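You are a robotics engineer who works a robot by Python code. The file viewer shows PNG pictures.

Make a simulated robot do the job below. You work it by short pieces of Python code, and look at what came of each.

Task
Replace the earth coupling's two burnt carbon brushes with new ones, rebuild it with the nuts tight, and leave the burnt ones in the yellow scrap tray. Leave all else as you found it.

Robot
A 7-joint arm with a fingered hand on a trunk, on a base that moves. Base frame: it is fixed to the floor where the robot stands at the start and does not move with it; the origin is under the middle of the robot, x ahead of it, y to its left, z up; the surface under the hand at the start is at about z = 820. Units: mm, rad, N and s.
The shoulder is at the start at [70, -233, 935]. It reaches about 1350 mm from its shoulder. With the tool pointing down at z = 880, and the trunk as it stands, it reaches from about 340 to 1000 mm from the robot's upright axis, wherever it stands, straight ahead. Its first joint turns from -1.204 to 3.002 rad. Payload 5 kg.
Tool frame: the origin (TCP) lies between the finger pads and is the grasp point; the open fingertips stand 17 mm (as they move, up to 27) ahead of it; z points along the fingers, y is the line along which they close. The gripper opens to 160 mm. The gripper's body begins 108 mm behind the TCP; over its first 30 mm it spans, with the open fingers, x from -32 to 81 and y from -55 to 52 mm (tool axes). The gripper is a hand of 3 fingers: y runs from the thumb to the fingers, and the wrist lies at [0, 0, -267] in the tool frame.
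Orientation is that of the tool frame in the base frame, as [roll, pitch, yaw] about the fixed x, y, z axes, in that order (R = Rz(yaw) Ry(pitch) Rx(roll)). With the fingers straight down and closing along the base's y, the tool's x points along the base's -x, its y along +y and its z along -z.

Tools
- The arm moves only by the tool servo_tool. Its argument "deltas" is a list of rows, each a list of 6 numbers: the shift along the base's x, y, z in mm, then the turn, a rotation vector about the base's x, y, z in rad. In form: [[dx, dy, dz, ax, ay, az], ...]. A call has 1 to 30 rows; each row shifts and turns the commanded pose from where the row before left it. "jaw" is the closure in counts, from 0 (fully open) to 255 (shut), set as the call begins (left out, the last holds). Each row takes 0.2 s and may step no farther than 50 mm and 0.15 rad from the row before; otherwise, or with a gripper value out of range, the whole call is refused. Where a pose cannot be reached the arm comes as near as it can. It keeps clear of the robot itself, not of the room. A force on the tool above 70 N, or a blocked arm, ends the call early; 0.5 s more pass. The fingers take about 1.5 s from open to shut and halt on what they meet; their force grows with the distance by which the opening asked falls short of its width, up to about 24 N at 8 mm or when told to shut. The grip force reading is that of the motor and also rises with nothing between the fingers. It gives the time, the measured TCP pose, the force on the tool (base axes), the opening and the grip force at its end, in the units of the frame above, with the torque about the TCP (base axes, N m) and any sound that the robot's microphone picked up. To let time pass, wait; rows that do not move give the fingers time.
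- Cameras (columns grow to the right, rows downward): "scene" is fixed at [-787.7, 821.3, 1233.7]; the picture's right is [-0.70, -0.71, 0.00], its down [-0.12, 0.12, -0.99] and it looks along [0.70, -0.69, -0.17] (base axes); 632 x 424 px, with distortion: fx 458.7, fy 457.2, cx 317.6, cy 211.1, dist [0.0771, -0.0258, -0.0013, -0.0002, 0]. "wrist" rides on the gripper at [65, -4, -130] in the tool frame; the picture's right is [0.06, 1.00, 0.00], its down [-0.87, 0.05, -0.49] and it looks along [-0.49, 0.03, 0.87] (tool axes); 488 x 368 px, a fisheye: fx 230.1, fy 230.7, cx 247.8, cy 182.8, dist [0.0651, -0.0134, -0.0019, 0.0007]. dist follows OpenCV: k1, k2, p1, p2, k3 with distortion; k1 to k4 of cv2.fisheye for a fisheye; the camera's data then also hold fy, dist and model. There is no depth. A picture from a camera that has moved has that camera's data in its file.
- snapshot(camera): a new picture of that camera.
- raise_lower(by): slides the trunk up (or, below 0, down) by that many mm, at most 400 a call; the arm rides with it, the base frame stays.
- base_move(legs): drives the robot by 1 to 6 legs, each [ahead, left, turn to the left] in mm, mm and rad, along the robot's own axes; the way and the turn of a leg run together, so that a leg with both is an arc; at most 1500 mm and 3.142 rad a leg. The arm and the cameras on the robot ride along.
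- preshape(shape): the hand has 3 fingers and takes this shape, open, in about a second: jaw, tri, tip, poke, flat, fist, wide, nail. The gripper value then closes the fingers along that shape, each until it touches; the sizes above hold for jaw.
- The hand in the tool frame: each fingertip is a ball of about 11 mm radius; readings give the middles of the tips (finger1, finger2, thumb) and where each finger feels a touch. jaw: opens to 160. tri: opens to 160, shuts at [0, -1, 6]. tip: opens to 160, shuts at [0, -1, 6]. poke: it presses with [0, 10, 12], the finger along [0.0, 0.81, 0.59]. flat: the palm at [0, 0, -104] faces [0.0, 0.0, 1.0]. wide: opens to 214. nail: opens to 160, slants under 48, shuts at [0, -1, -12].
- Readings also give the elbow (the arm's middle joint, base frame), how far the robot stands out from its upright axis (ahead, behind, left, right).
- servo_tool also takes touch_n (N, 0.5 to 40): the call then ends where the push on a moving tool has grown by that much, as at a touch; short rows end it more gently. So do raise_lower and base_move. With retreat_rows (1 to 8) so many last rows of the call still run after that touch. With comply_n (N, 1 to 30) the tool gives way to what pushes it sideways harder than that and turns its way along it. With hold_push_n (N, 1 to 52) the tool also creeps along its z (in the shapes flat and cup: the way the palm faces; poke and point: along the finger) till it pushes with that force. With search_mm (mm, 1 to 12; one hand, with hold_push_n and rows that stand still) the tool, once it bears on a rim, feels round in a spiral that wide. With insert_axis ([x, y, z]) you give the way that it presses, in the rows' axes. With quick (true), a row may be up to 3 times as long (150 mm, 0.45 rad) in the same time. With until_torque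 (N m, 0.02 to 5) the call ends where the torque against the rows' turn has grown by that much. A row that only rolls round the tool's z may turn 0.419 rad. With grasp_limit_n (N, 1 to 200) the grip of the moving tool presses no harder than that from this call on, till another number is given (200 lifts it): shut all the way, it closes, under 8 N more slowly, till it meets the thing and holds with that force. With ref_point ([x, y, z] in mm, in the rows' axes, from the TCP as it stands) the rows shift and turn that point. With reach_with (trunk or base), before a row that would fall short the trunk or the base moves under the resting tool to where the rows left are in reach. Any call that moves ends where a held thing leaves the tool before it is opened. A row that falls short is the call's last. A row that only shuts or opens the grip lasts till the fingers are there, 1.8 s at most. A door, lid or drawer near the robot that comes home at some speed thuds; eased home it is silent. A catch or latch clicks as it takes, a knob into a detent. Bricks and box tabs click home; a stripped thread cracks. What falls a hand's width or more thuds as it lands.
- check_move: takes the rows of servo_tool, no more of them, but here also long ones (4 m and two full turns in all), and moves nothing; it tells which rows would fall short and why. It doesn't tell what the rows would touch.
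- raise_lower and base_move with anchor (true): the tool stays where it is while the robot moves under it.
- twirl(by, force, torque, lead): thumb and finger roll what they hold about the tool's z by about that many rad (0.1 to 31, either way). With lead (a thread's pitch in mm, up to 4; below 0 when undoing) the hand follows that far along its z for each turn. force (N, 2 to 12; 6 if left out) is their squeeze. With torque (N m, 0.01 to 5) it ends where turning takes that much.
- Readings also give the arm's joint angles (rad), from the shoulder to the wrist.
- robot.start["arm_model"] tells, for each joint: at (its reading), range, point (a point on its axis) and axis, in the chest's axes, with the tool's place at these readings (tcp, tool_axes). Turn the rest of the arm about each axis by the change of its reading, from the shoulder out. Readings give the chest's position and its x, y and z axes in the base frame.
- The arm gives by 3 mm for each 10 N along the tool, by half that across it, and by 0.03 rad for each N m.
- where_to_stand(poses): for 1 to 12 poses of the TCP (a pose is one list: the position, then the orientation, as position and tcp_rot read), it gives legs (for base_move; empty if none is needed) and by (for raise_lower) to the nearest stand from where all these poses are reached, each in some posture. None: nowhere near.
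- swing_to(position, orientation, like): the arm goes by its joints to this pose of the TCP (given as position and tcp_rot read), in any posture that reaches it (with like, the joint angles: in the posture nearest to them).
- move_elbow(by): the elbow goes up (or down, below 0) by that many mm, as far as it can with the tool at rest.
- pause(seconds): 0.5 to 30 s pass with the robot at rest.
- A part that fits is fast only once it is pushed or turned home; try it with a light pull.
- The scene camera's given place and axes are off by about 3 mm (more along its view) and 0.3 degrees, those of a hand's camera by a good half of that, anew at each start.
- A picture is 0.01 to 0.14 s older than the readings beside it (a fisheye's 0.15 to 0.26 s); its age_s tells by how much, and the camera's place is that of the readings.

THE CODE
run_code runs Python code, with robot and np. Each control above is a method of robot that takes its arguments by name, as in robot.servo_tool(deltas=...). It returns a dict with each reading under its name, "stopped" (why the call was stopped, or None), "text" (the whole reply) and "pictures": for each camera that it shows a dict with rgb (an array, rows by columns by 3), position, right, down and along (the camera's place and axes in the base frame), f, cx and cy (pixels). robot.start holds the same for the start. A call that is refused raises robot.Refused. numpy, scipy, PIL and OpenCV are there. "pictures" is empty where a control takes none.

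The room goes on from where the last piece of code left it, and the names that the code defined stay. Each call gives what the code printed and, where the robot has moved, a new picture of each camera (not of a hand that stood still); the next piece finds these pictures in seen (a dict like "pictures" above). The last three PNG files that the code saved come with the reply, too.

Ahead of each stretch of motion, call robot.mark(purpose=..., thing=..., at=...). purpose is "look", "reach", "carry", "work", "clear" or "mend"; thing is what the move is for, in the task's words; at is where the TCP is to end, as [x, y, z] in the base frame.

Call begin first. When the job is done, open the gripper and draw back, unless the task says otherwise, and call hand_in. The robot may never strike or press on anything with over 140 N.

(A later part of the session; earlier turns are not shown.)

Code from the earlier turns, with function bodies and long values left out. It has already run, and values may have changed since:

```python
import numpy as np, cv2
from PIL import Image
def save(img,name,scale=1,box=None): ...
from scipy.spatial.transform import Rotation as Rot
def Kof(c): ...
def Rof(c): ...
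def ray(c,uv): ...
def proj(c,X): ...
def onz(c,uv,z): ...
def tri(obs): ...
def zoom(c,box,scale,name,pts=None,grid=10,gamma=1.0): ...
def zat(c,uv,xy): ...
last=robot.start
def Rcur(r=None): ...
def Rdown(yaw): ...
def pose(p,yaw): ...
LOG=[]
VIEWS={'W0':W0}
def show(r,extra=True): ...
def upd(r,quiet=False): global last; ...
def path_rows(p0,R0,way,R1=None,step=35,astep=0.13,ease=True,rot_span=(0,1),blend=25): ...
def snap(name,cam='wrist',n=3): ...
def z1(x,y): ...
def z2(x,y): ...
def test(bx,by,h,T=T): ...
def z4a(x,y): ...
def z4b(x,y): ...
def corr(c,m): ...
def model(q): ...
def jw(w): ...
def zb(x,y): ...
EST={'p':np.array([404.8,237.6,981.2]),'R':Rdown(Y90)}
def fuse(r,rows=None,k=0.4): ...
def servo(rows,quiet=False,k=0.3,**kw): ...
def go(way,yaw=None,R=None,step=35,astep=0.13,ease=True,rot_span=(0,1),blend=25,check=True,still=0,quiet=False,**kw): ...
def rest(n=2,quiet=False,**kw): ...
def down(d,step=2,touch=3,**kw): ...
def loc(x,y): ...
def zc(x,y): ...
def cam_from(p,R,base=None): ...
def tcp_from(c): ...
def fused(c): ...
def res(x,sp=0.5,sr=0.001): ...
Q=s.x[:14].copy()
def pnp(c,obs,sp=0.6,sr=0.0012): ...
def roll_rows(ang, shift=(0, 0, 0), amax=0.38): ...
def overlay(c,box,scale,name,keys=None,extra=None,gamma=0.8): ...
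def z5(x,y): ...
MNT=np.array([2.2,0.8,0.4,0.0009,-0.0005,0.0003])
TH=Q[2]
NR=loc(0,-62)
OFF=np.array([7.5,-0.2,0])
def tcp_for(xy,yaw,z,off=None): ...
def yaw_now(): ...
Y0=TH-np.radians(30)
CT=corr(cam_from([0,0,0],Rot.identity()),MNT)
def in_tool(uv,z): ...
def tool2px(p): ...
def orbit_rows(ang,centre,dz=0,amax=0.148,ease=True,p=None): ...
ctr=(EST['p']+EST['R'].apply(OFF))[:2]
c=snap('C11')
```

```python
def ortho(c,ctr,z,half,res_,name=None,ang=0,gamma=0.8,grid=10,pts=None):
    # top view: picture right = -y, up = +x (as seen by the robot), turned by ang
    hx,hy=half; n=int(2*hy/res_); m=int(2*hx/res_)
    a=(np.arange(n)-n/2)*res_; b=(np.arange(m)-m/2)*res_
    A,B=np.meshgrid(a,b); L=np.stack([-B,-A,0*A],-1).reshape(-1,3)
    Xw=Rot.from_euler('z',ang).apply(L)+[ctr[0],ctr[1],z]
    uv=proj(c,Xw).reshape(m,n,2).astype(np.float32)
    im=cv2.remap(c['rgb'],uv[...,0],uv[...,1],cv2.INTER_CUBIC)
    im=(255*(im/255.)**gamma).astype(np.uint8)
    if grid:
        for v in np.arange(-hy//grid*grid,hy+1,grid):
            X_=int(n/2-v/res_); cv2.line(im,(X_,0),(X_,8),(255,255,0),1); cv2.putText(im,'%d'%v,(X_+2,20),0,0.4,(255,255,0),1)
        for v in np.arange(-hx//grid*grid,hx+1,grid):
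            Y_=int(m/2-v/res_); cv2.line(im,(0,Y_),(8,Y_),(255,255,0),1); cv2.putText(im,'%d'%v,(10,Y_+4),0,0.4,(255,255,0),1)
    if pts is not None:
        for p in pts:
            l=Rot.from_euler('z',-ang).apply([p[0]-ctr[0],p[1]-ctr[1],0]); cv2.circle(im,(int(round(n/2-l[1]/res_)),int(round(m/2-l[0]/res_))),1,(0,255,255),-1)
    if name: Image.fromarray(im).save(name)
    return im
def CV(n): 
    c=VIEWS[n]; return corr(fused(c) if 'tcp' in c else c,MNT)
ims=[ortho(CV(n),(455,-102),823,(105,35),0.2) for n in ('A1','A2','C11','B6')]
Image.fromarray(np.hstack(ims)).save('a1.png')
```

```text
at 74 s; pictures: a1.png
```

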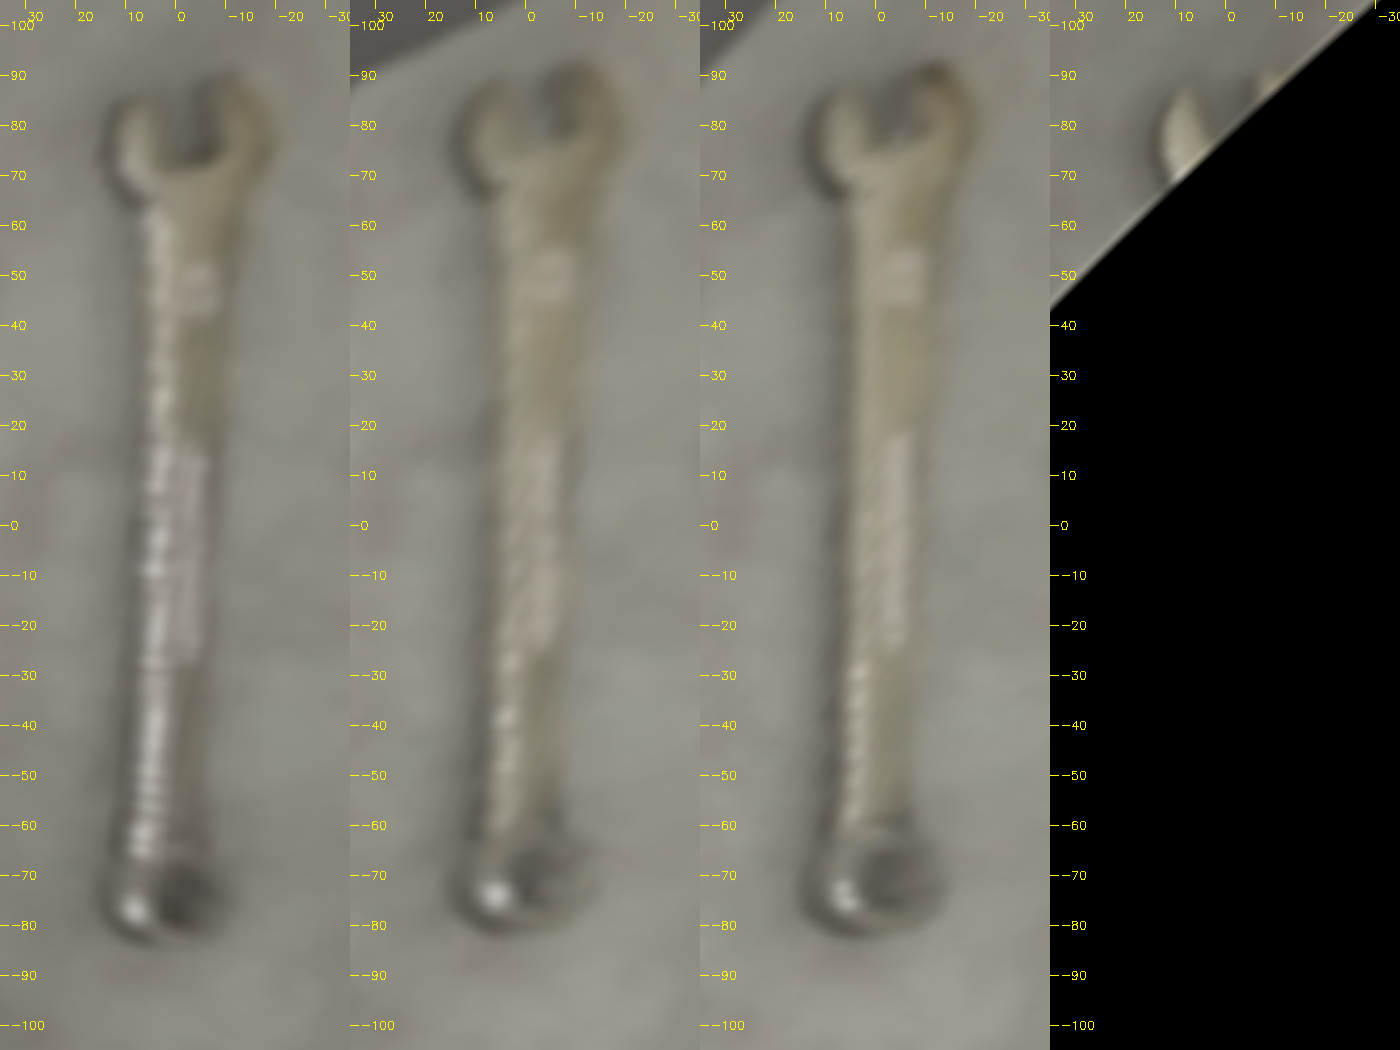

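```python
ims=[ortho(CV(n),NR,939.4,(16,16),0.1,ang=TH,grid=5) for n in ('B1','C2','C4','C5','C7','C9','C10','C11')]
Image.fromarray(np.vstack([np.hstack(ims[:4]),np.hstack(ims[4:])])).save('a1.png')
c=VIEWS['C11']; pts=[]
def ballpts(t,r):
    cc=np.array(t,float); d=cc-CT['position']; d/=np.linalg.norm(d); u=np.cross(d,[0,1,0]); u/=np.linalg.norm(u); v=np.cross(d,u)
    return list(tool2px([cc+r*(np.cos(a)*u+np.sin(a)*v) for a in np.linspace(0,6.28,70)]))
for t in c['tips']: pts+=ballpts(t,11)
zoom(c,(190,110,310,210),9,'a2.png',gamma=0.7,pts=pts)
print(in_tool((245.3,150),11.5))
zoom(VIEWS['C7'],(140,280,340,340),7,'a3.png')
```

```text
[ 9.1 -0.2 11.5]
at 74 s; pictures: a1.png, a2.png, a3.png
```

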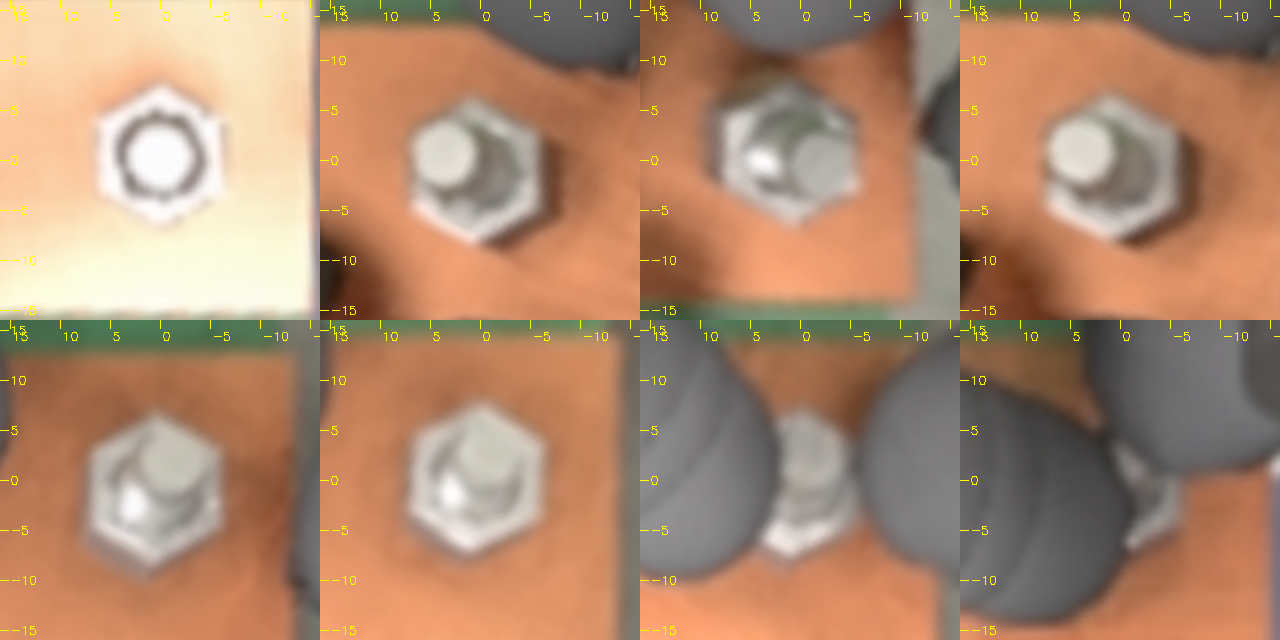

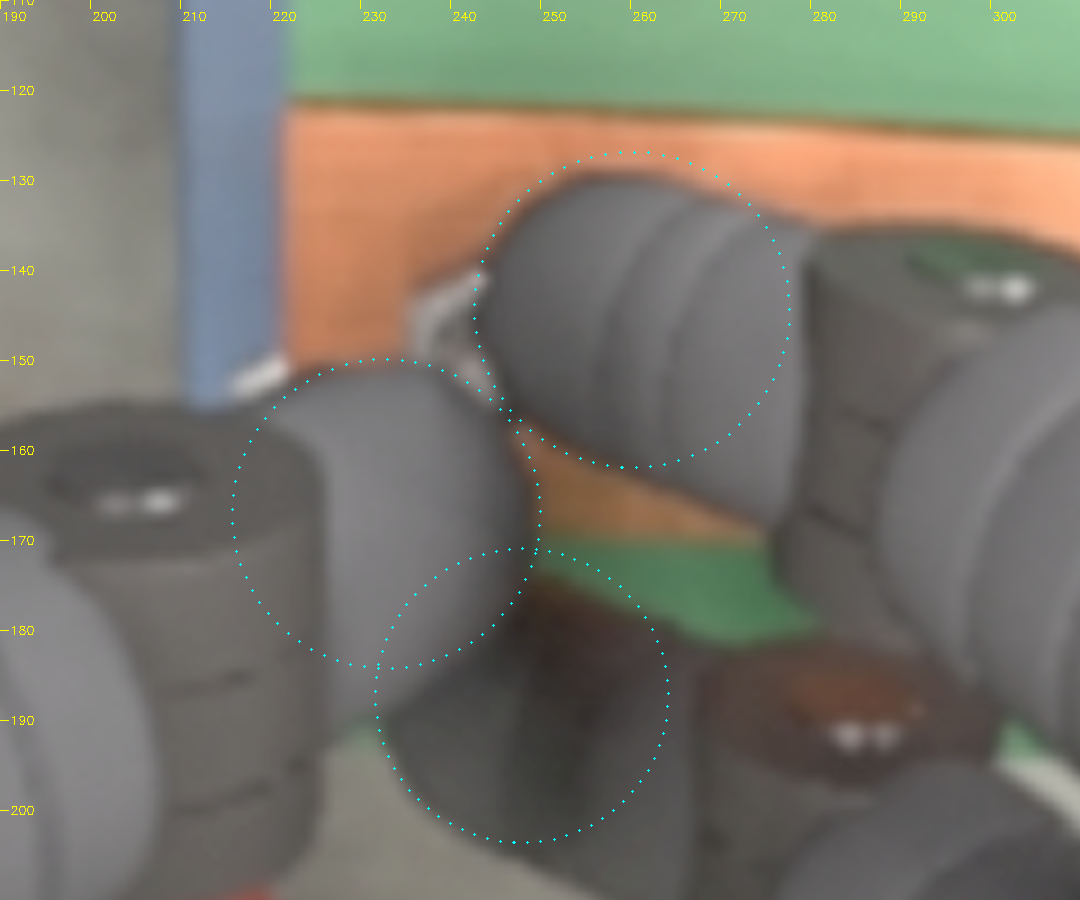

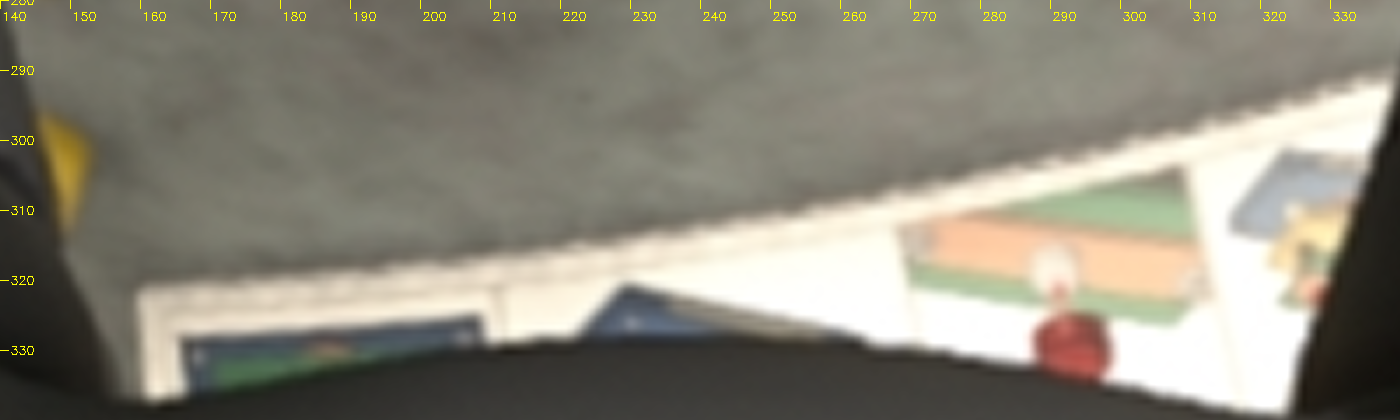

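```python
def about(ptool,rv_base,n,shift=(0,0,0)):
    c3=EST['p']+EST['R'].apply(ptool); u=np.linspace(0,1,n+1)
    Pn=np.array([c3+Rot.from_rotvec(np.array(rv_base)*a).apply(EST['p']-c3)+np.array(shift)*a for a in u])
    return [list(d)+list(np.array(rv_base)/n) for d in np.diff(Pn,axis=0)]
robot.mark(purpose='work',thing='right nut: undo',at=list(tcp_for(NR,1.0,949)))
servo(about([7.5,0,11.5],EST['R'].apply([-0.12,0,0]),3,(0,0,-2.0))+[[0]*6]*3,jaw=255,grasp_limit_n=200)
c=snap('C12'); zoom(c,(190,110,310,210),7,'a1.png',gamma=0.7)
servo(orbit_rows(0.6,NR,0.1,amax=0.07),until_torque=0.7)
c=snap('C13'); zoom(c,(190,110,310,210),7,'a2.png',gamma=0.7)
```

```text
t 75.6 pos [407.3, 175.9, 949.5] rot [3.022, 0.002, 3.044] F [5.4, -2.3, 8.9] M [-0.06, 0.0, -0.07] w 0.0 gf 24.0 stopped None
    mean force: [5.62, -2.13, 8.01]
    fingertips: [[15.2, 7.5, 6.0], [-15.3, 1.8, 3.7], [0.2, -6.7, 3.8]]
    touch: [[11.8, 5.5, 17.1], -, -]
    joint angles: [2.634, 0.698, -1.922, 2.295, -1.171, 0.768, 2.152]
    joints allow a turn about the tool's z of: [0.873, -5.061]
    est [406.9 176.  948.8]
t 77.9 pos [407.0, 181.5, 951.5] rot [3.014, 0.0, -2.642] F [3.3, -1.3, 8.3] M [-0.03, 0.02, -0.08] w 0.0 gf 23.9 stopped None
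    fingertips: [[15.1, 8.1, 5.6], [-15.3, 1.8, 3.7], [0.2, -7.0, 1.7]]
    touch: [[11.7, 5.6, 16.8], -, -]
    joint angles: [2.623, 0.693, -1.95, 2.258, -1.145, 0.822, 1.536]
    joints allow a turn about the tool's z of: [1.396, -4.538]
    est [406.6 181.1 949.7]
at 78 s; pictures: scene, wrist, a1.png, a2.png
```

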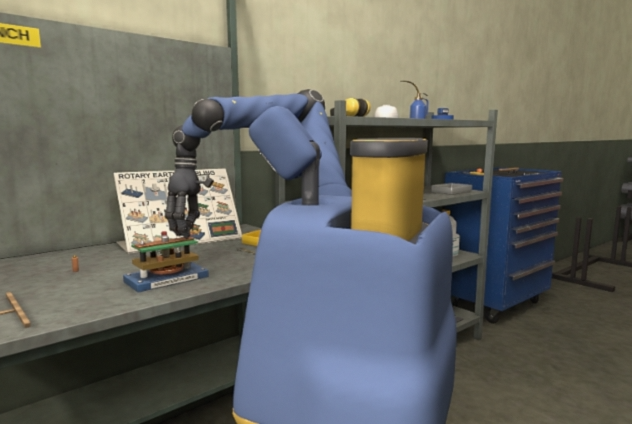

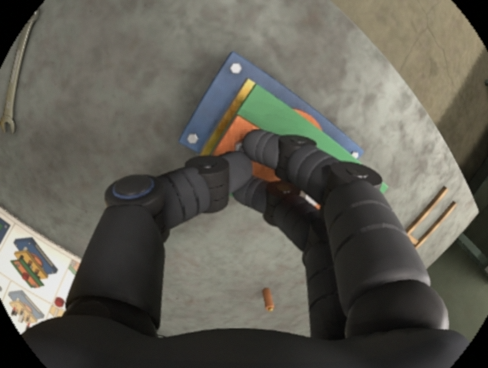

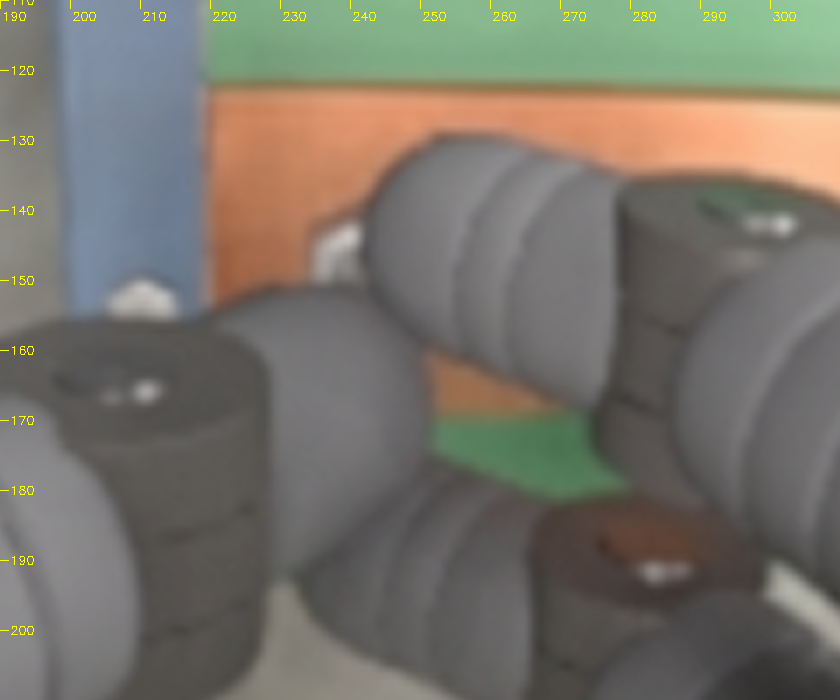

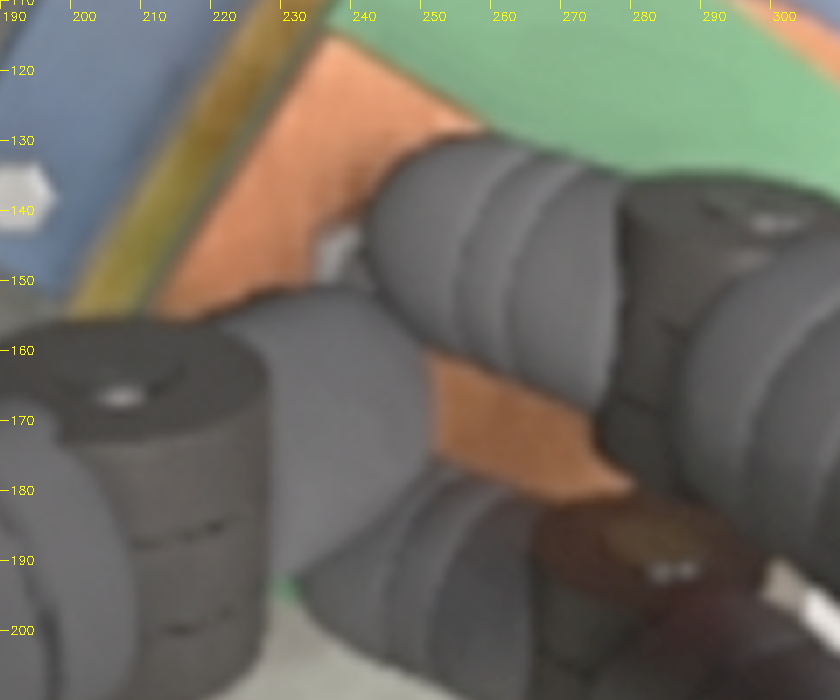

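```python
rows=orbit_rows(3.9,NR,1.8,amax=0.148)
print(len(rows),robot.check_move(deltas=rows)['text'])
```

```text
29 every row is in reach
fingertips at the last pose, as now bent (base frame): [[407.0, 181.0, 945.0], [392.0, 154.0, 946.0], [388.0, 171.0, 947.0]]
at 78 s; pictures: scene, wrist
```

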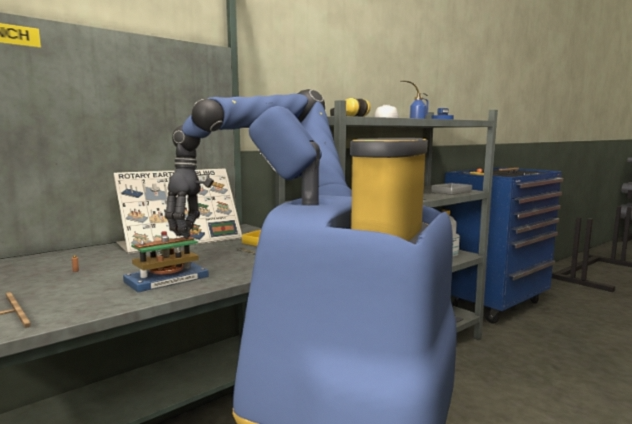

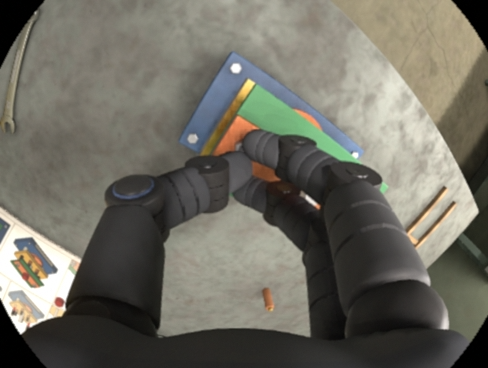

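```python
robot.mark(purpose='work',thing='right nut: undo',at=list(tcp_for(NR,4.4,951)))
servo(rows,until_torque=0.7)
c=snap('C14'); zoom(c,(190,110,310,210),7,'a1.png',gamma=0.7)
rest(1,jaw=jw(24))
c=snap('C15'); zoom(c,(190,110,310,210),9,'a2.png',gamma=0.7)
```

```text
t 84.0 pos [395.1, 171.0, 950.2] rot [3.019, -0.009, 1.265] F [3.5, 2.1, 3.9] M [0.1, -0.11, -0.03] w 0.0 gf 23.7 stopped None
    fingertips: [[15.1, 8.1, 5.6], [-15.3, 1.8, 3.7], [-0.2, -6.4, 1.9]]
    touch: [[10.9, 5.6, 17.6], -, -]
    joint angles: [2.724, 0.565, -1.974, 2.314, -1.204, 0.782, -2.334]
    joints allow a turn about the tool's z of: [5.236, -0.698]
    est [395.2 170.1 951.1]
t 85.7 pos [394.9, 171.1, 950.0] rot [3.021, -0.009, 1.265] F [0.1, -0.3, -0.1] M [-0.02, -0.01, 0.01] w 23.8 gf 0.1 stopped None
    mean force: [-0.54, -0.15, 0.51]
    fingertips: [[15.1, 23.4, 5.3], [-15.5, 21.0, 6.0], [-0.5, -24.3, 4.8]]
    joint angles: [2.723, 0.565, -1.974, 2.314, -1.206, 0.782, -2.335]
    joints allow a turn about the tool's z of: [5.236, -0.698]
    est [395.1 170.4 950.8]
at 86 s; pictures: scene, wrist, a1.png, a2.png
```

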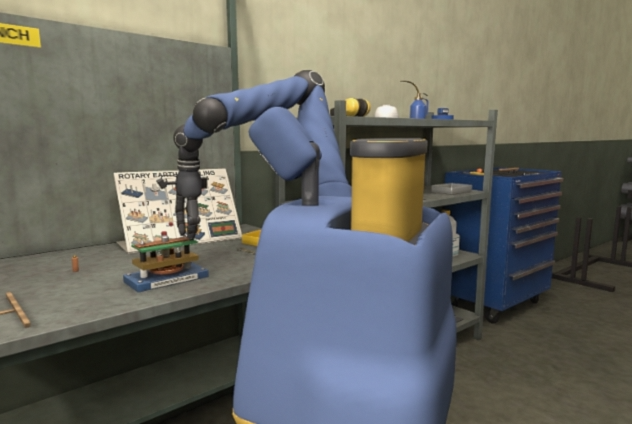

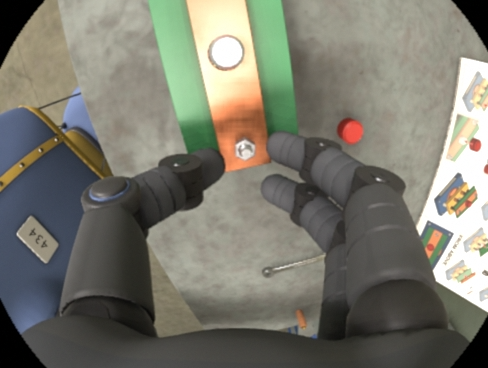

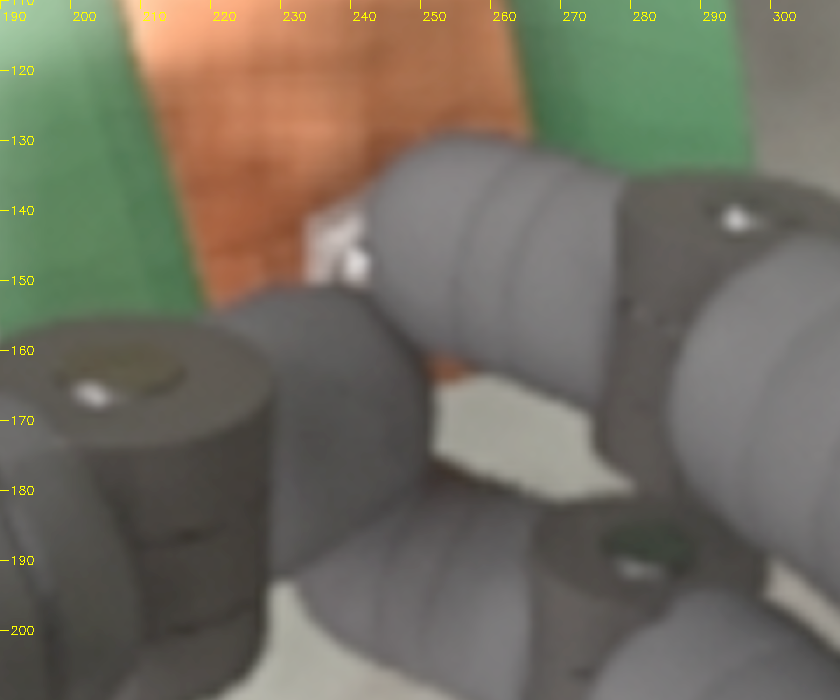

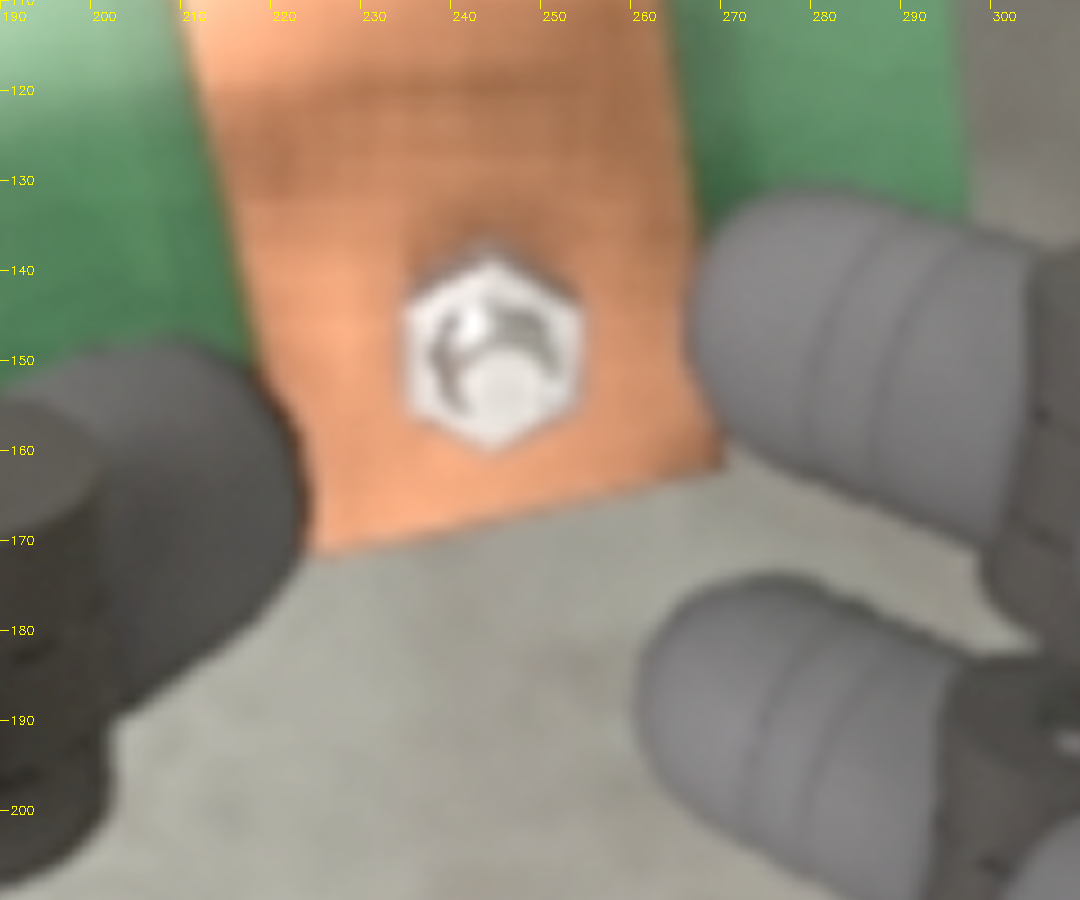

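```python
YAW={'v':4.407}
def prof(total,amax):
    for n in range(1,200):
        u=np.linspace(0,1,n+1)
        if n>3: u=0.7*u+0.3*(3*u*u-2*u**3)
        if np.abs(np.diff(u)*total).max()<=amax: return u
def spin_rows(xy,y0,y1,z1,off,amax=0.41):
    # turn about the vertical through xy from yaw y0 to y1; errors in place and lean are taken out on the way
    u=prof(y1-y0,amax); p0=EST['p']; e=p0-tcp_for(xy,y0,p0[2],off)
    er=(EST['R']*Rdown(y0).inv()).as_rotvec()
    Ps=[];Rs=[]
    for i,a in enumerate(u):
        k=max(0,1-i/3); y=y0+a*(y1-y0)
        Ps.append(tcp_for(xy,y,p0[2]+a*(z1-p0[2]),off)+k*e); Rs.append(Rot.from_rotvec(k*er)*Rdown(y))
    return [list(Ps[i+1]-Ps[i])+list((Rs[i+1]*Rs[i].inv()).as_rotvec()) for i in range(len(u)-1)]
YS=-0.65; YE=YS+np.radians(300)
up=path_rows(EST['p'],EST['R'],[tcp_for(NR,YAW['v'],952)],Rdown(YAW['v']),astep=0.07)
servo(up,quiet=True,jaw=jw(20))
rows=spin_rows(NR,YAW['v'],YS,951.3,OFF)
try:
    servo(rows)
except robot.Refused as e:
    print('refused',e)
c=snap('C16'); zoom(c,(190,110,310,210),7,'a1.png',gamma=0.7)
```

```text
refused row 2 steps farther than a row can; nothing moved
at 86 s; pictures: scene, wrist, a1.png
```

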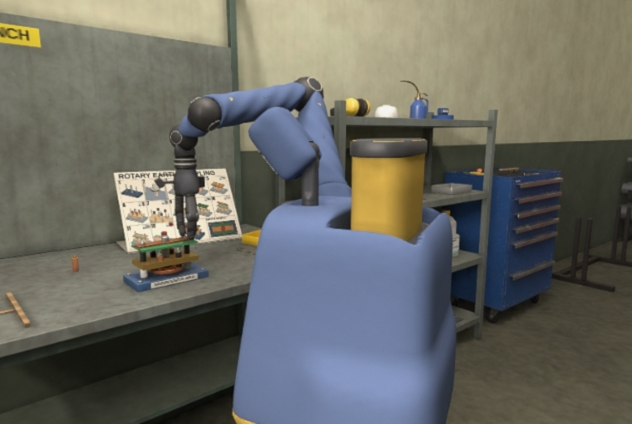

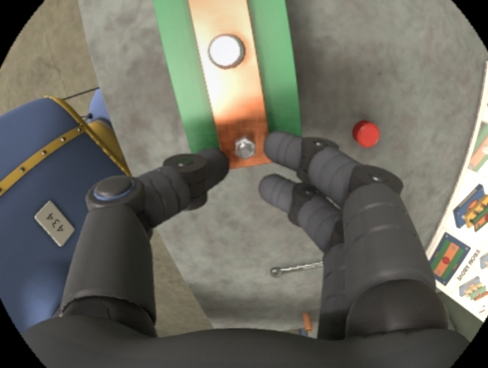

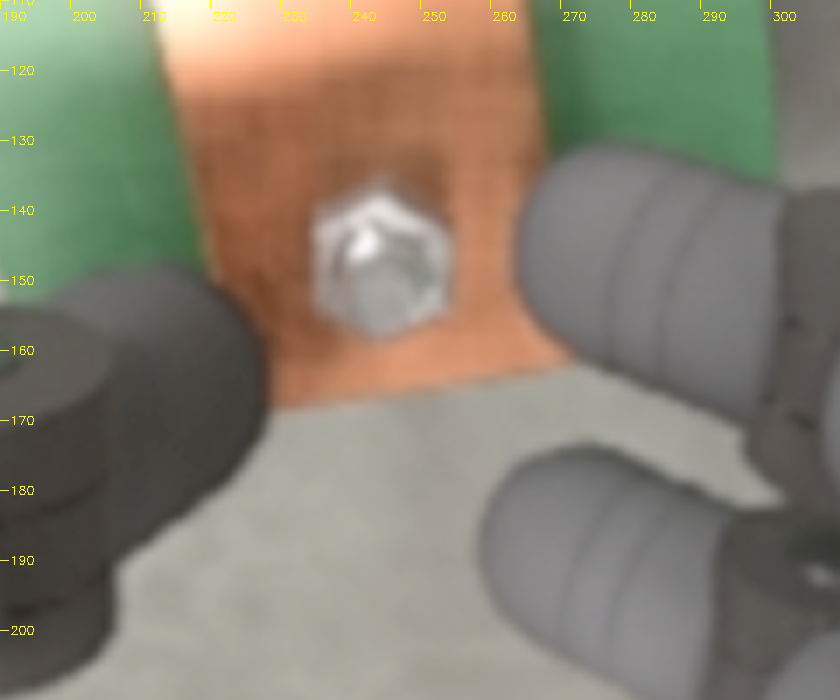

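```python
def roll(ang,off,pre=0,amax=0.41,post=0,quiet=False,**kw):
    ax=-EST['R'].apply([0,0,1]); ref=EST['R'].apply([off[0],off[1],0])
    rows=[[0]*6]*pre+[[0,0,0]+list(ax*ang*k) for k in np.diff(prof(ang,amax))]+[[0]*6]*post
    r=upd(robot.servo_tool(deltas=[list(map(float,x)) for x in rows],ref_point=list(map(float,ref)),**kw),quiet)
    y_before=yaw_now()
    if r['stopped']:
        fuse(r); dy=(yaw_now()-y_before-ang/2+np.pi)%(2*np.pi)-np.pi+ang/2; YAW['v']+=dy
    else:
        Rr=Rot.from_rotvec(ax*ang); fuse(r,[list(ref-Rr.apply(ref))+list(ax*ang)],0.3); YAW['v']+=ang
    return r
print(in_tool((244.6,148),12),EST['p'],last['position'])
robot.mark(purpose='work',thing='right nut: undo',at=list(tcp_for(NR,YS,952)))
roll(YS-YAW['v'],[8.5,-0.3])
c=snap('C17'); zoom(c,(190,110,310,210),7,'a1.png',gamma=0.7); print(EST['p'])
```

```text
[10.3 -0.8 12. ] [396.2 170.5 951.5] [395.3, 170.5, 950.3]
Traceback (most recent call last):
  File "code38", line 14, in <module>
    roll(YS-YAW['v'],[8.5,-0.3])
    ~~~~^^^^^^^^^^^^^^^^^^^^^^^^
  File "code38", line 5, in roll
    r=upd(robot.servo_tool(deltas=[list(map(float,x)) for x in rows],ref_point=list(map(float,ref)),**kw),quiet)
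          ~~~~~~~~~~~~~~~~^^^^^^^^^^^^^^^^^^^^^^^^^^^^^^^^^^^^^^^^^^^^^^^^^^^^^^^^^^^^^^^^^^^^^^^^^^^^^^^
Refused: row 1 steps farther than a row can; nothing moved
at 86 s; pictures: scene, wrist
```

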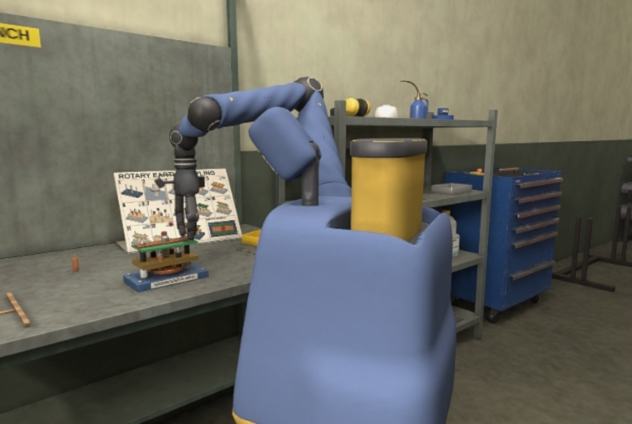

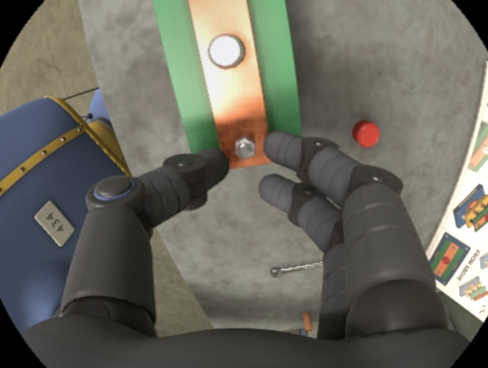

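```python
data=[('B1',(180+678/9,15+482/9),939.4),('C1',zc(641,582),939.4),('C2',(245.0,175.8),939.4),('C4',(256.7,170.6),939.4),('C5',(246.8,174.7),939.4),('C6',(245,161.7),939.4),('C7',(243.1,164.8),939.4),('C9',(245.3,148.8),939.4),('C11',(245.3,150),939.4),('C15',(244.8,149.4),940.3),('C16',(244.6,147.8),940.3)]
A=[];b=[]
for n,uv,z in data:
    c=CV(n); Xn=onz(c,[uv],z)[0]; p,R=tcp_from(fused(VIEWS[n])); x=R.apply([1,0,0]); y=R.apply([0,1,0])
    print(n,round(float(np.arctan2(-x[1],-x[0])),2),Xn,p)
    A+=[[1,0,x[0],y[0]],[0,1,x[1],y[1]]]; b+=list(Xn[:2])
sol=np.linalg.lstsq(np.array(A),np.array(b),rcond=None); print(sol[0].round(2).tolist(),(np.array(A)@sol[0]-b).reshape(-1,2).T)
```

```text
B1 1.5 [399.1 177.5 939.4] [406.  238.1 952.4]
C1 0.98 [398.4 177.3 939.4] [399.6 176.6 960.6]
C2 0.97 [397.4 178.1 939.4] [398.1 178.7 930.1]
C4 -2.17 [399.9 179.2 939.4] [392.4 181.1 934.3]
C5 0.97 [397.6 178.3 939.4] [398.1 176.4 935.8]
C6 -0.6 [399.5 178.1 939.4] [405.8 173.9 935.5]
C7 -0.6 [397.8 178.2 939.4] [405.4 174.6 929.5]
C9 -0.6 [398.9 178.  939.4] [406.1 173.3 954.3]
C11 -0.1 [398.8 178.2 939.4] [407.7 177.5 951.5]
C15 -1.88 [399.3 179.5 940.3] [395.7 170.1 950.5]
C16 -1.88 [397.9 180.1 940.3] [395.5 169.7 951.3]
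[398.86, 178.36, 0.69, -0.04] [[-0.2  0.1  1.1 -0.7  0.9 -1.2  0.5 -0.6 -0.6 -0.3  1.1]
 [ 0.1  0.5 -0.3 -0.2 -0.5  0.6  0.5  0.7  0.2 -0.5 -1.1]]
at 86 s; pictures: none, as the robot has not moved
```

```python
MNT=MNT+np.array([-0.04,0.52,0.29,0,0,0]); CT=corr(cam_from([0,0,0],Rot.identity()),MNT)
Q[:2]=[403.35,240.1]; C=Q[:2].copy(); MOD=model(Q); NR=loc(0,-62); NL=loc(0,62); print(NR,NL)
def seen_at(xy,uv,z,k=0.8):
    t=in_tool(uv,EST['p'][2]-z); o=EST['R'].apply(t); p=np.array(xy)-o[:2]
    print('in tool',t,'shift of estimate',p-EST['p'][:2]); EST['p'][:2]+=k*(p-EST['p'][:2])
seen_at(NR,(244.6,147.8),940.3,0.6)
def spin(xy,y1,z1,off=None,pre=0,post=0,amax=0.40,quiet=True,**kw):
    rows=[[0]*6]*pre+spin_rows(xy,YAW['v'],y1,z1,OFF if off is None else off,amax)+[[0]*6]*post
    y0=YAW['v']; yb=yaw_now()
    if amax>0.149: kw['quick']=True
    r=servo(rows,quiet,**kw)
    ang=y1-y0
    YAW['v']=y0+(yaw_now()-yb-ang/2+np.pi)%(2*np.pi)-np.pi+ang/2 if r['stopped'] else y1
    return r
spin(NR,YS,951.5,quiet=False)
c=snap('C17'); zoom(c,(190,110,310,210),7,'a1.png',gamma=0.7,pts=tool2px([[7.5,-0.2,11]]))
```

```text
[398.9 178.3] [407.8 301.9]
in tool [10.1 -0.8 11.2] shift of estimate [ 0.4 -2. ]
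t 90.1 pos [404.2, 173.3, 952.0] rot [-3.141, -0.001, 2.494] F [0.0, 0.0, -0.4] M [0.02, 0.03, 0.02] w 19.7 gf 0.1 stopped None
    fingertips: [[14.7, 20.7, 6.3], [-15.4, 19.7, 6.1], [-0.4, -22.4, 5.7]]
    joint angles: [2.62, 0.623, -1.916, 2.253, -1.264, 0.831, 2.649]
    joints allow a turn about the tool's z of: [0.349, -5.585]
    est [404.7 173.7 951.6]
at 90 s; pictures: scene, wrist, a1.png
```

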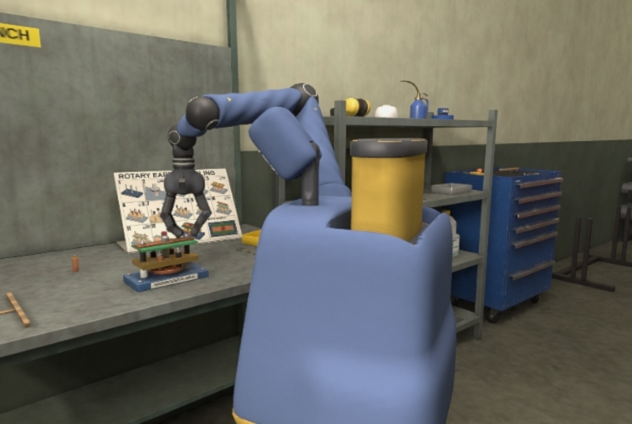

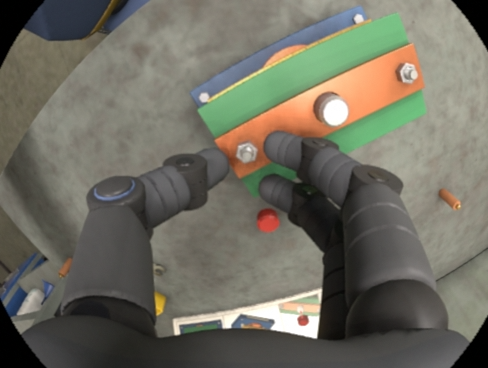

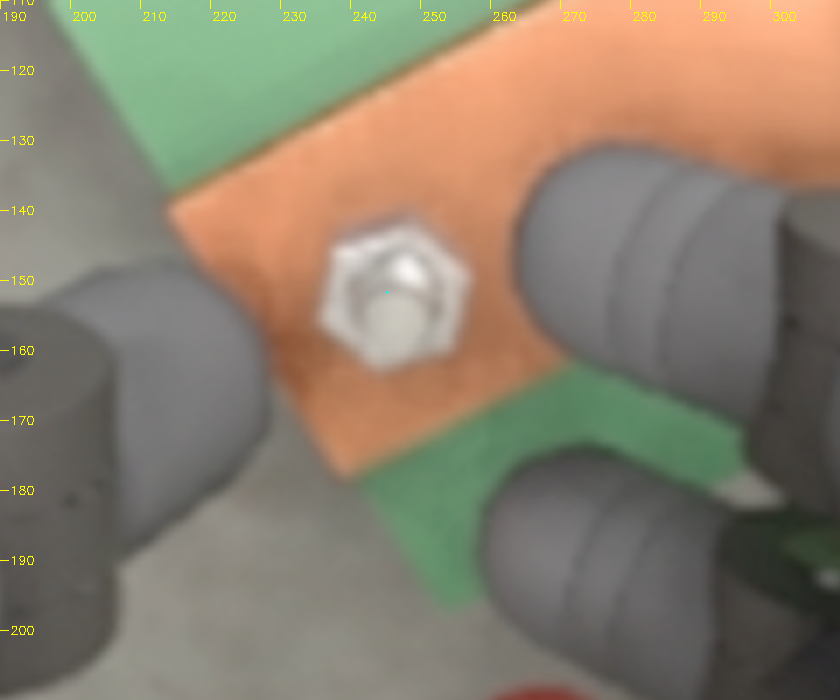

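```python
def stroke(xy,z,dz,y0,y1,force=8,back=True,off=None,zb=None,name=None,**kw):
    r=spin(xy,y1,z+dz,off=off,pre=1,amax=0.33,jaw=255,grasp_limit_n=force,**kw)
    print('stroke end: t',r['time_s'],'z',r['position'][2],'F',r['contact_force'],'M',r['moment'],'gf',r['grip_force'],'tips',r['fingertips'],r.get('touch'),r['stopped'],r.get('heard'))
    if name: snap(name,n=2)
    if back:
        r2=spin(xy,y0,z if zb is None else zb,off=off,pre=1,jaw=jw(20))
    return r
stroke(NR,951.5,0.5,YS,YE,name='C18')
snap('C19')
stroke(NR,951.5,0.5,YS,YE,name='C20')
snap('C21')
def sheet(ns,box,scale,name,gamma=0.7,cols=2):
    ims=[]
    for n in ns:
        zoom(VIEWS[n],box,scale,'/tmp/t.bmp',gamma=gamma); ims.append(np.array(Image.open('/tmp/t.bmp')))
    while len(ims)%cols: ims.append(0*ims[0])
    Image.fromarray(np.vstack([np.hstack(ims[i:i+cols]) for i in range(0,len(ims),cols)])).save(name)
sheet(['C18','C19','C20','C21'],(215,125,280,180),10,'a1.png')
```

```text
stroke end: t 95.2 z 953.1 F [-1.1, -0.4, 4.1] M [0.02, 0.04, 0.0] gf 4.6 tips [[14.9, 10.4, 5.7], [-15.6, 6.8, 5.1], [0.0, -8.3, 4.3]] [[10.8, 6.3, 15.7], None, [3.7, -3.3, 10.3]] None None
stroke end: t 105.5 z 951.9 F [2.7, -0.3, 4.1] M [0.06, -0.06, -0.05] gf 7.3 tips [[14.9, 9.3, 5.8], [-14.7, 3.6, 4.9], [-0.1, -10.6, 3.5]] [[10.9, 6.0, 15.0], None, [-0.7, -3.6, 6.9]] None None
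at 111 s; hardest force stop 75 N; pictures: scene, wrist, a1.png
```

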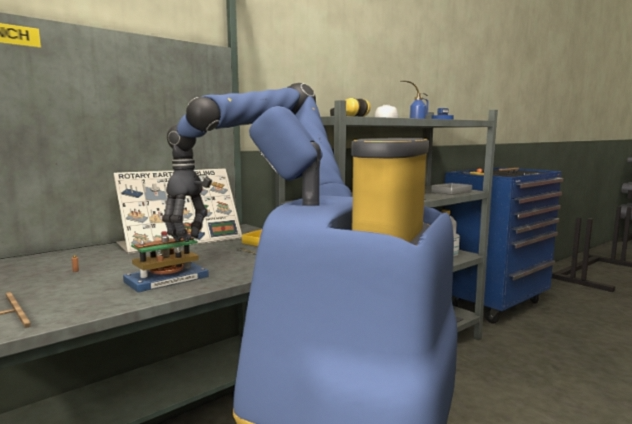

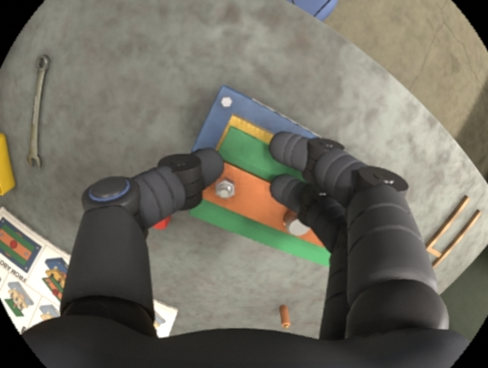

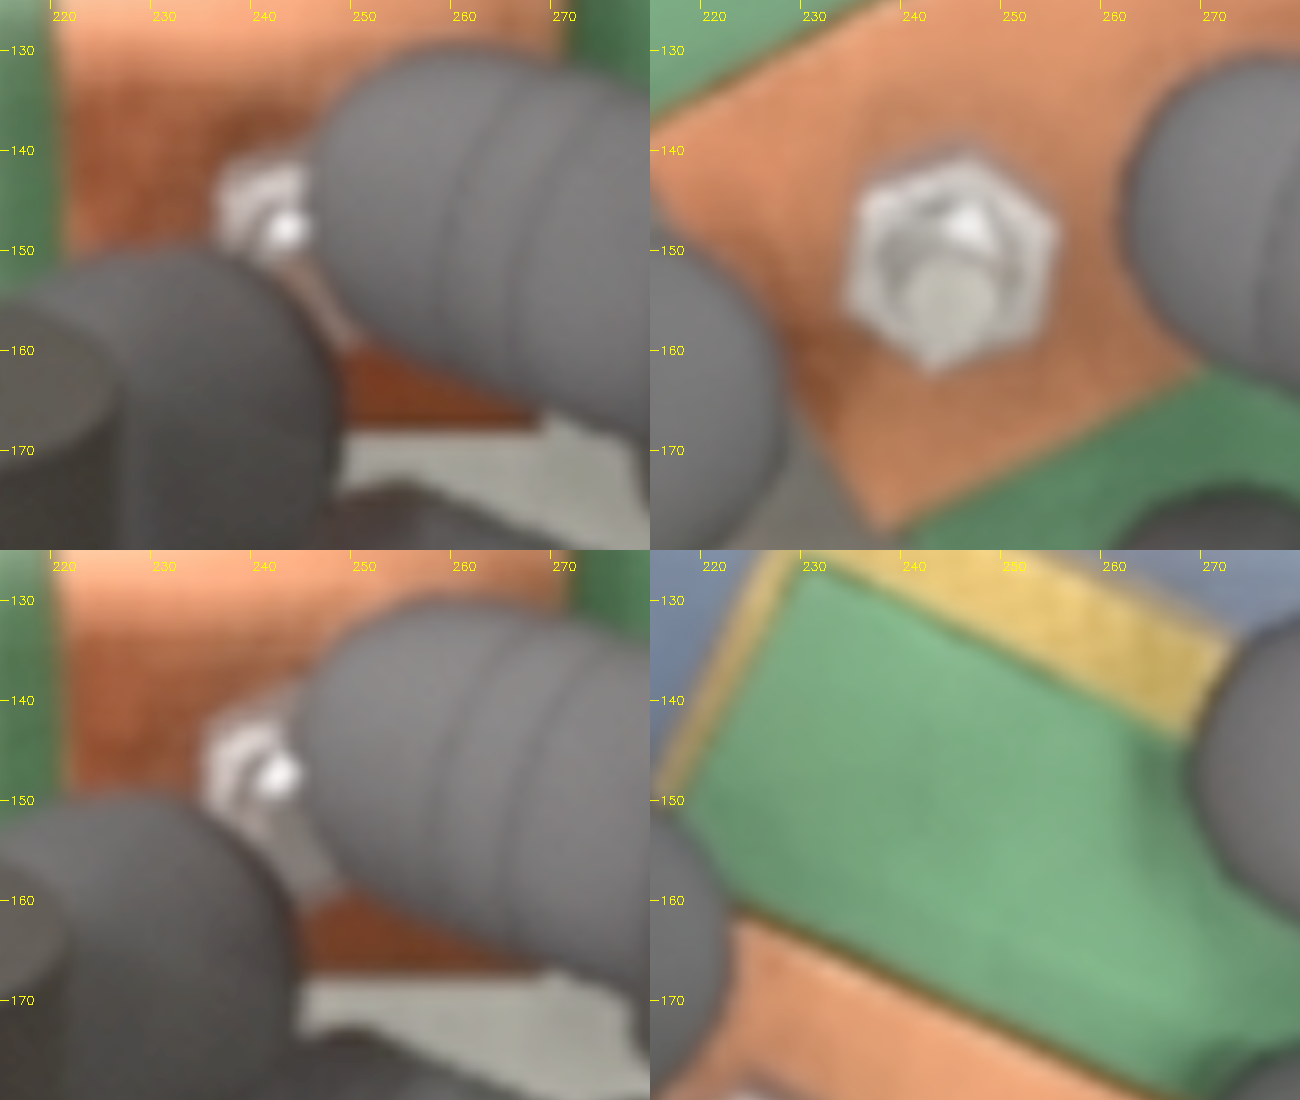

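```python
for r in LOG[-4:]: print(r['text']); print('--')
print(EST['p'],YAW)
c=VIEWS['C21']; zoom(c,(150,70,350,280),5,'a1.png',pts=proj(CV('C21'),list(MOD.values())))
sc=snap('SC2','scene'); zoom(sc,(115,190,225,300),10,'a2.png')
```

```text
time_s: 95.2
position: [397.4, 171.7, 953.1]
tcp_rot: [-3.14, -0.003, 1.452]
contact_force: [-1.1, -0.4, 4.1]
moment: [0.02, 0.04, 0.0]
width: 0.0
grip_force: 4.6
shape: tip
fingertips: [[14.9, 10.4, 5.7], [-15.6, 6.8, 5.1], [0.0, -8.3, 4.3]]
touch: [[10.8, 6.3, 15.7], -, [3.7, -3.3, 10.3]]
joint angles: [2.709, 0.602, -2.016, 2.267, -1.159, 0.855, -2.567]
elbow: [363.9, -275.2, 1368.4]
joints allow a turn about the tool's z of: [5.585, -0.349]
trunk travel left (down, up): [-326.0, 614.0]
robot x, y, heading: [-103.2, 97.7, 0.392]
stands out: [557.0, 280.0, 280.0, 621.0]
chest position: [-98.8, 96.5, 935.6]
chest axes: [[0.9241, 0.3821, -0.0023], [-0.3821, 0.9241, 0.0035], [0.0035, -0.0023, 1.0]]
--
time_s: 100.6
position: [404.7, 173.8, 950.3]
tcp_rot: [3.136, 0.0, 2.482]
contact_force: [-0.1, 0.0, 0.0]
moment: [0.03, -0.02, -0.02]
width: 20.7
grip_force: 0.1
shape: tip
fingertips: [[14.9, 20.3, 6.2], [-15.6, 20.4, 5.7], [0.4, -21.7, 5.4]]
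joint angles: [2.62, 0.625, -1.916, 2.257, -1.26, 0.826, 2.667]
elbow: [394.9, -269.3, 1342.4]
joints allow a turn about the tool's z of: [0.349, -5.585]
trunk travel left (down, up): [-326.0, 614.0]
robot x, y, heading: [-103.2, 97.7, 0.392]
stands out: [571.0, 280.0, 280.0, 628.0]
chest position: [-98.2, 96.7, 935.8]
chest axes: [[0.9241, 0.3822, -0.003], [-0.3822, 0.9241, 0.0035], [0.0041, -0.0021, 1.0]]
--
time_s: 105.5
position: [398.7, 171.3, 951.9]
tcp_rot: [-3.137, -0.002, 1.449]
contact_force: [2.7, -0.3, 4.1]
moment: [0.06, -0.06, -0.05]
width: 0.1
grip_force: 7.3
shape: tip
fingertips: [[14.9, 9.3, 5.8], [-14.7, 3.6, 4.9], [-0.1, -10.6, 3.5]]
touch: [[10.9, 6.0, 15.0], -, [-0.7, -3.6, 6.9]]
joint angles: [2.716, 0.6, -2.028, 2.269, -1.147, 0.857, -2.562]
elbow: [361.3, -274.5, 1369.9]
joints allow a turn about the tool's z of: [5.585, -0.349]
trunk travel left (down, up): [-326.0, 614.0]
robot x, y, heading: [-103.2, 97.7, 0.392]
stands out: [557.0, 280.0, 280.0, 620.0]
chest position: [-97.0, 97.2, 936.0]
chest axes: [[0.9241, 0.3822, -0.0028], [-0.3822, 0.9241, 0.0036], [0.004, -0.0023, 1.0]]
--
time_s: 111.4
position: [374.1, 184.9, 951.2]
tcp_rot: [3.127, -0.047, -2.799]
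contact_force: [-29.2, 11.7, -1.5]
moment: [0.19, 0.55, 0.96]
width: 26.8
grip_force: 0.1
shape: tip
fingertips: [[15.3, 23.9, 5.9], [-14.6, 24.8, 6.7], [-0.3, -25.0, 4.6]]
touch: [-, [-20.6, 23.6, 19.7], -]
joint angles: [2.597, 0.616, -1.878, 2.269, -1.227, 0.874, 1.73]
elbow: [404.8, -262.6, 1339.6]
joints allow a turn about the tool's z of: [1.222, -4.712]
trunk travel left (down, up): [-327.0, 613.0]
robot x, y, heading: [-104.9, 99.5, 0.389]
stands out: [542.0, 280.0, 280.0, 620.0]
chest position: [-101.1, 97.6, 936.3]
chest axes: [[0.9239, 0.3826, -0.001], [-0.3826, 0.9239, 0.0014], [0.0014, -0.0009, 1.0]]
stops so far: 1, the hardest at 75 N
stopped in row 16: the force on the tool passed its limit at 75 N (the readings are from after the stop); the commanded pose is now the measured one
--
[374.1 184.9 951.2] {'v': np.float64(0.34121022123747524)}
at 111 s; pictures: a1.png, a2.png
```

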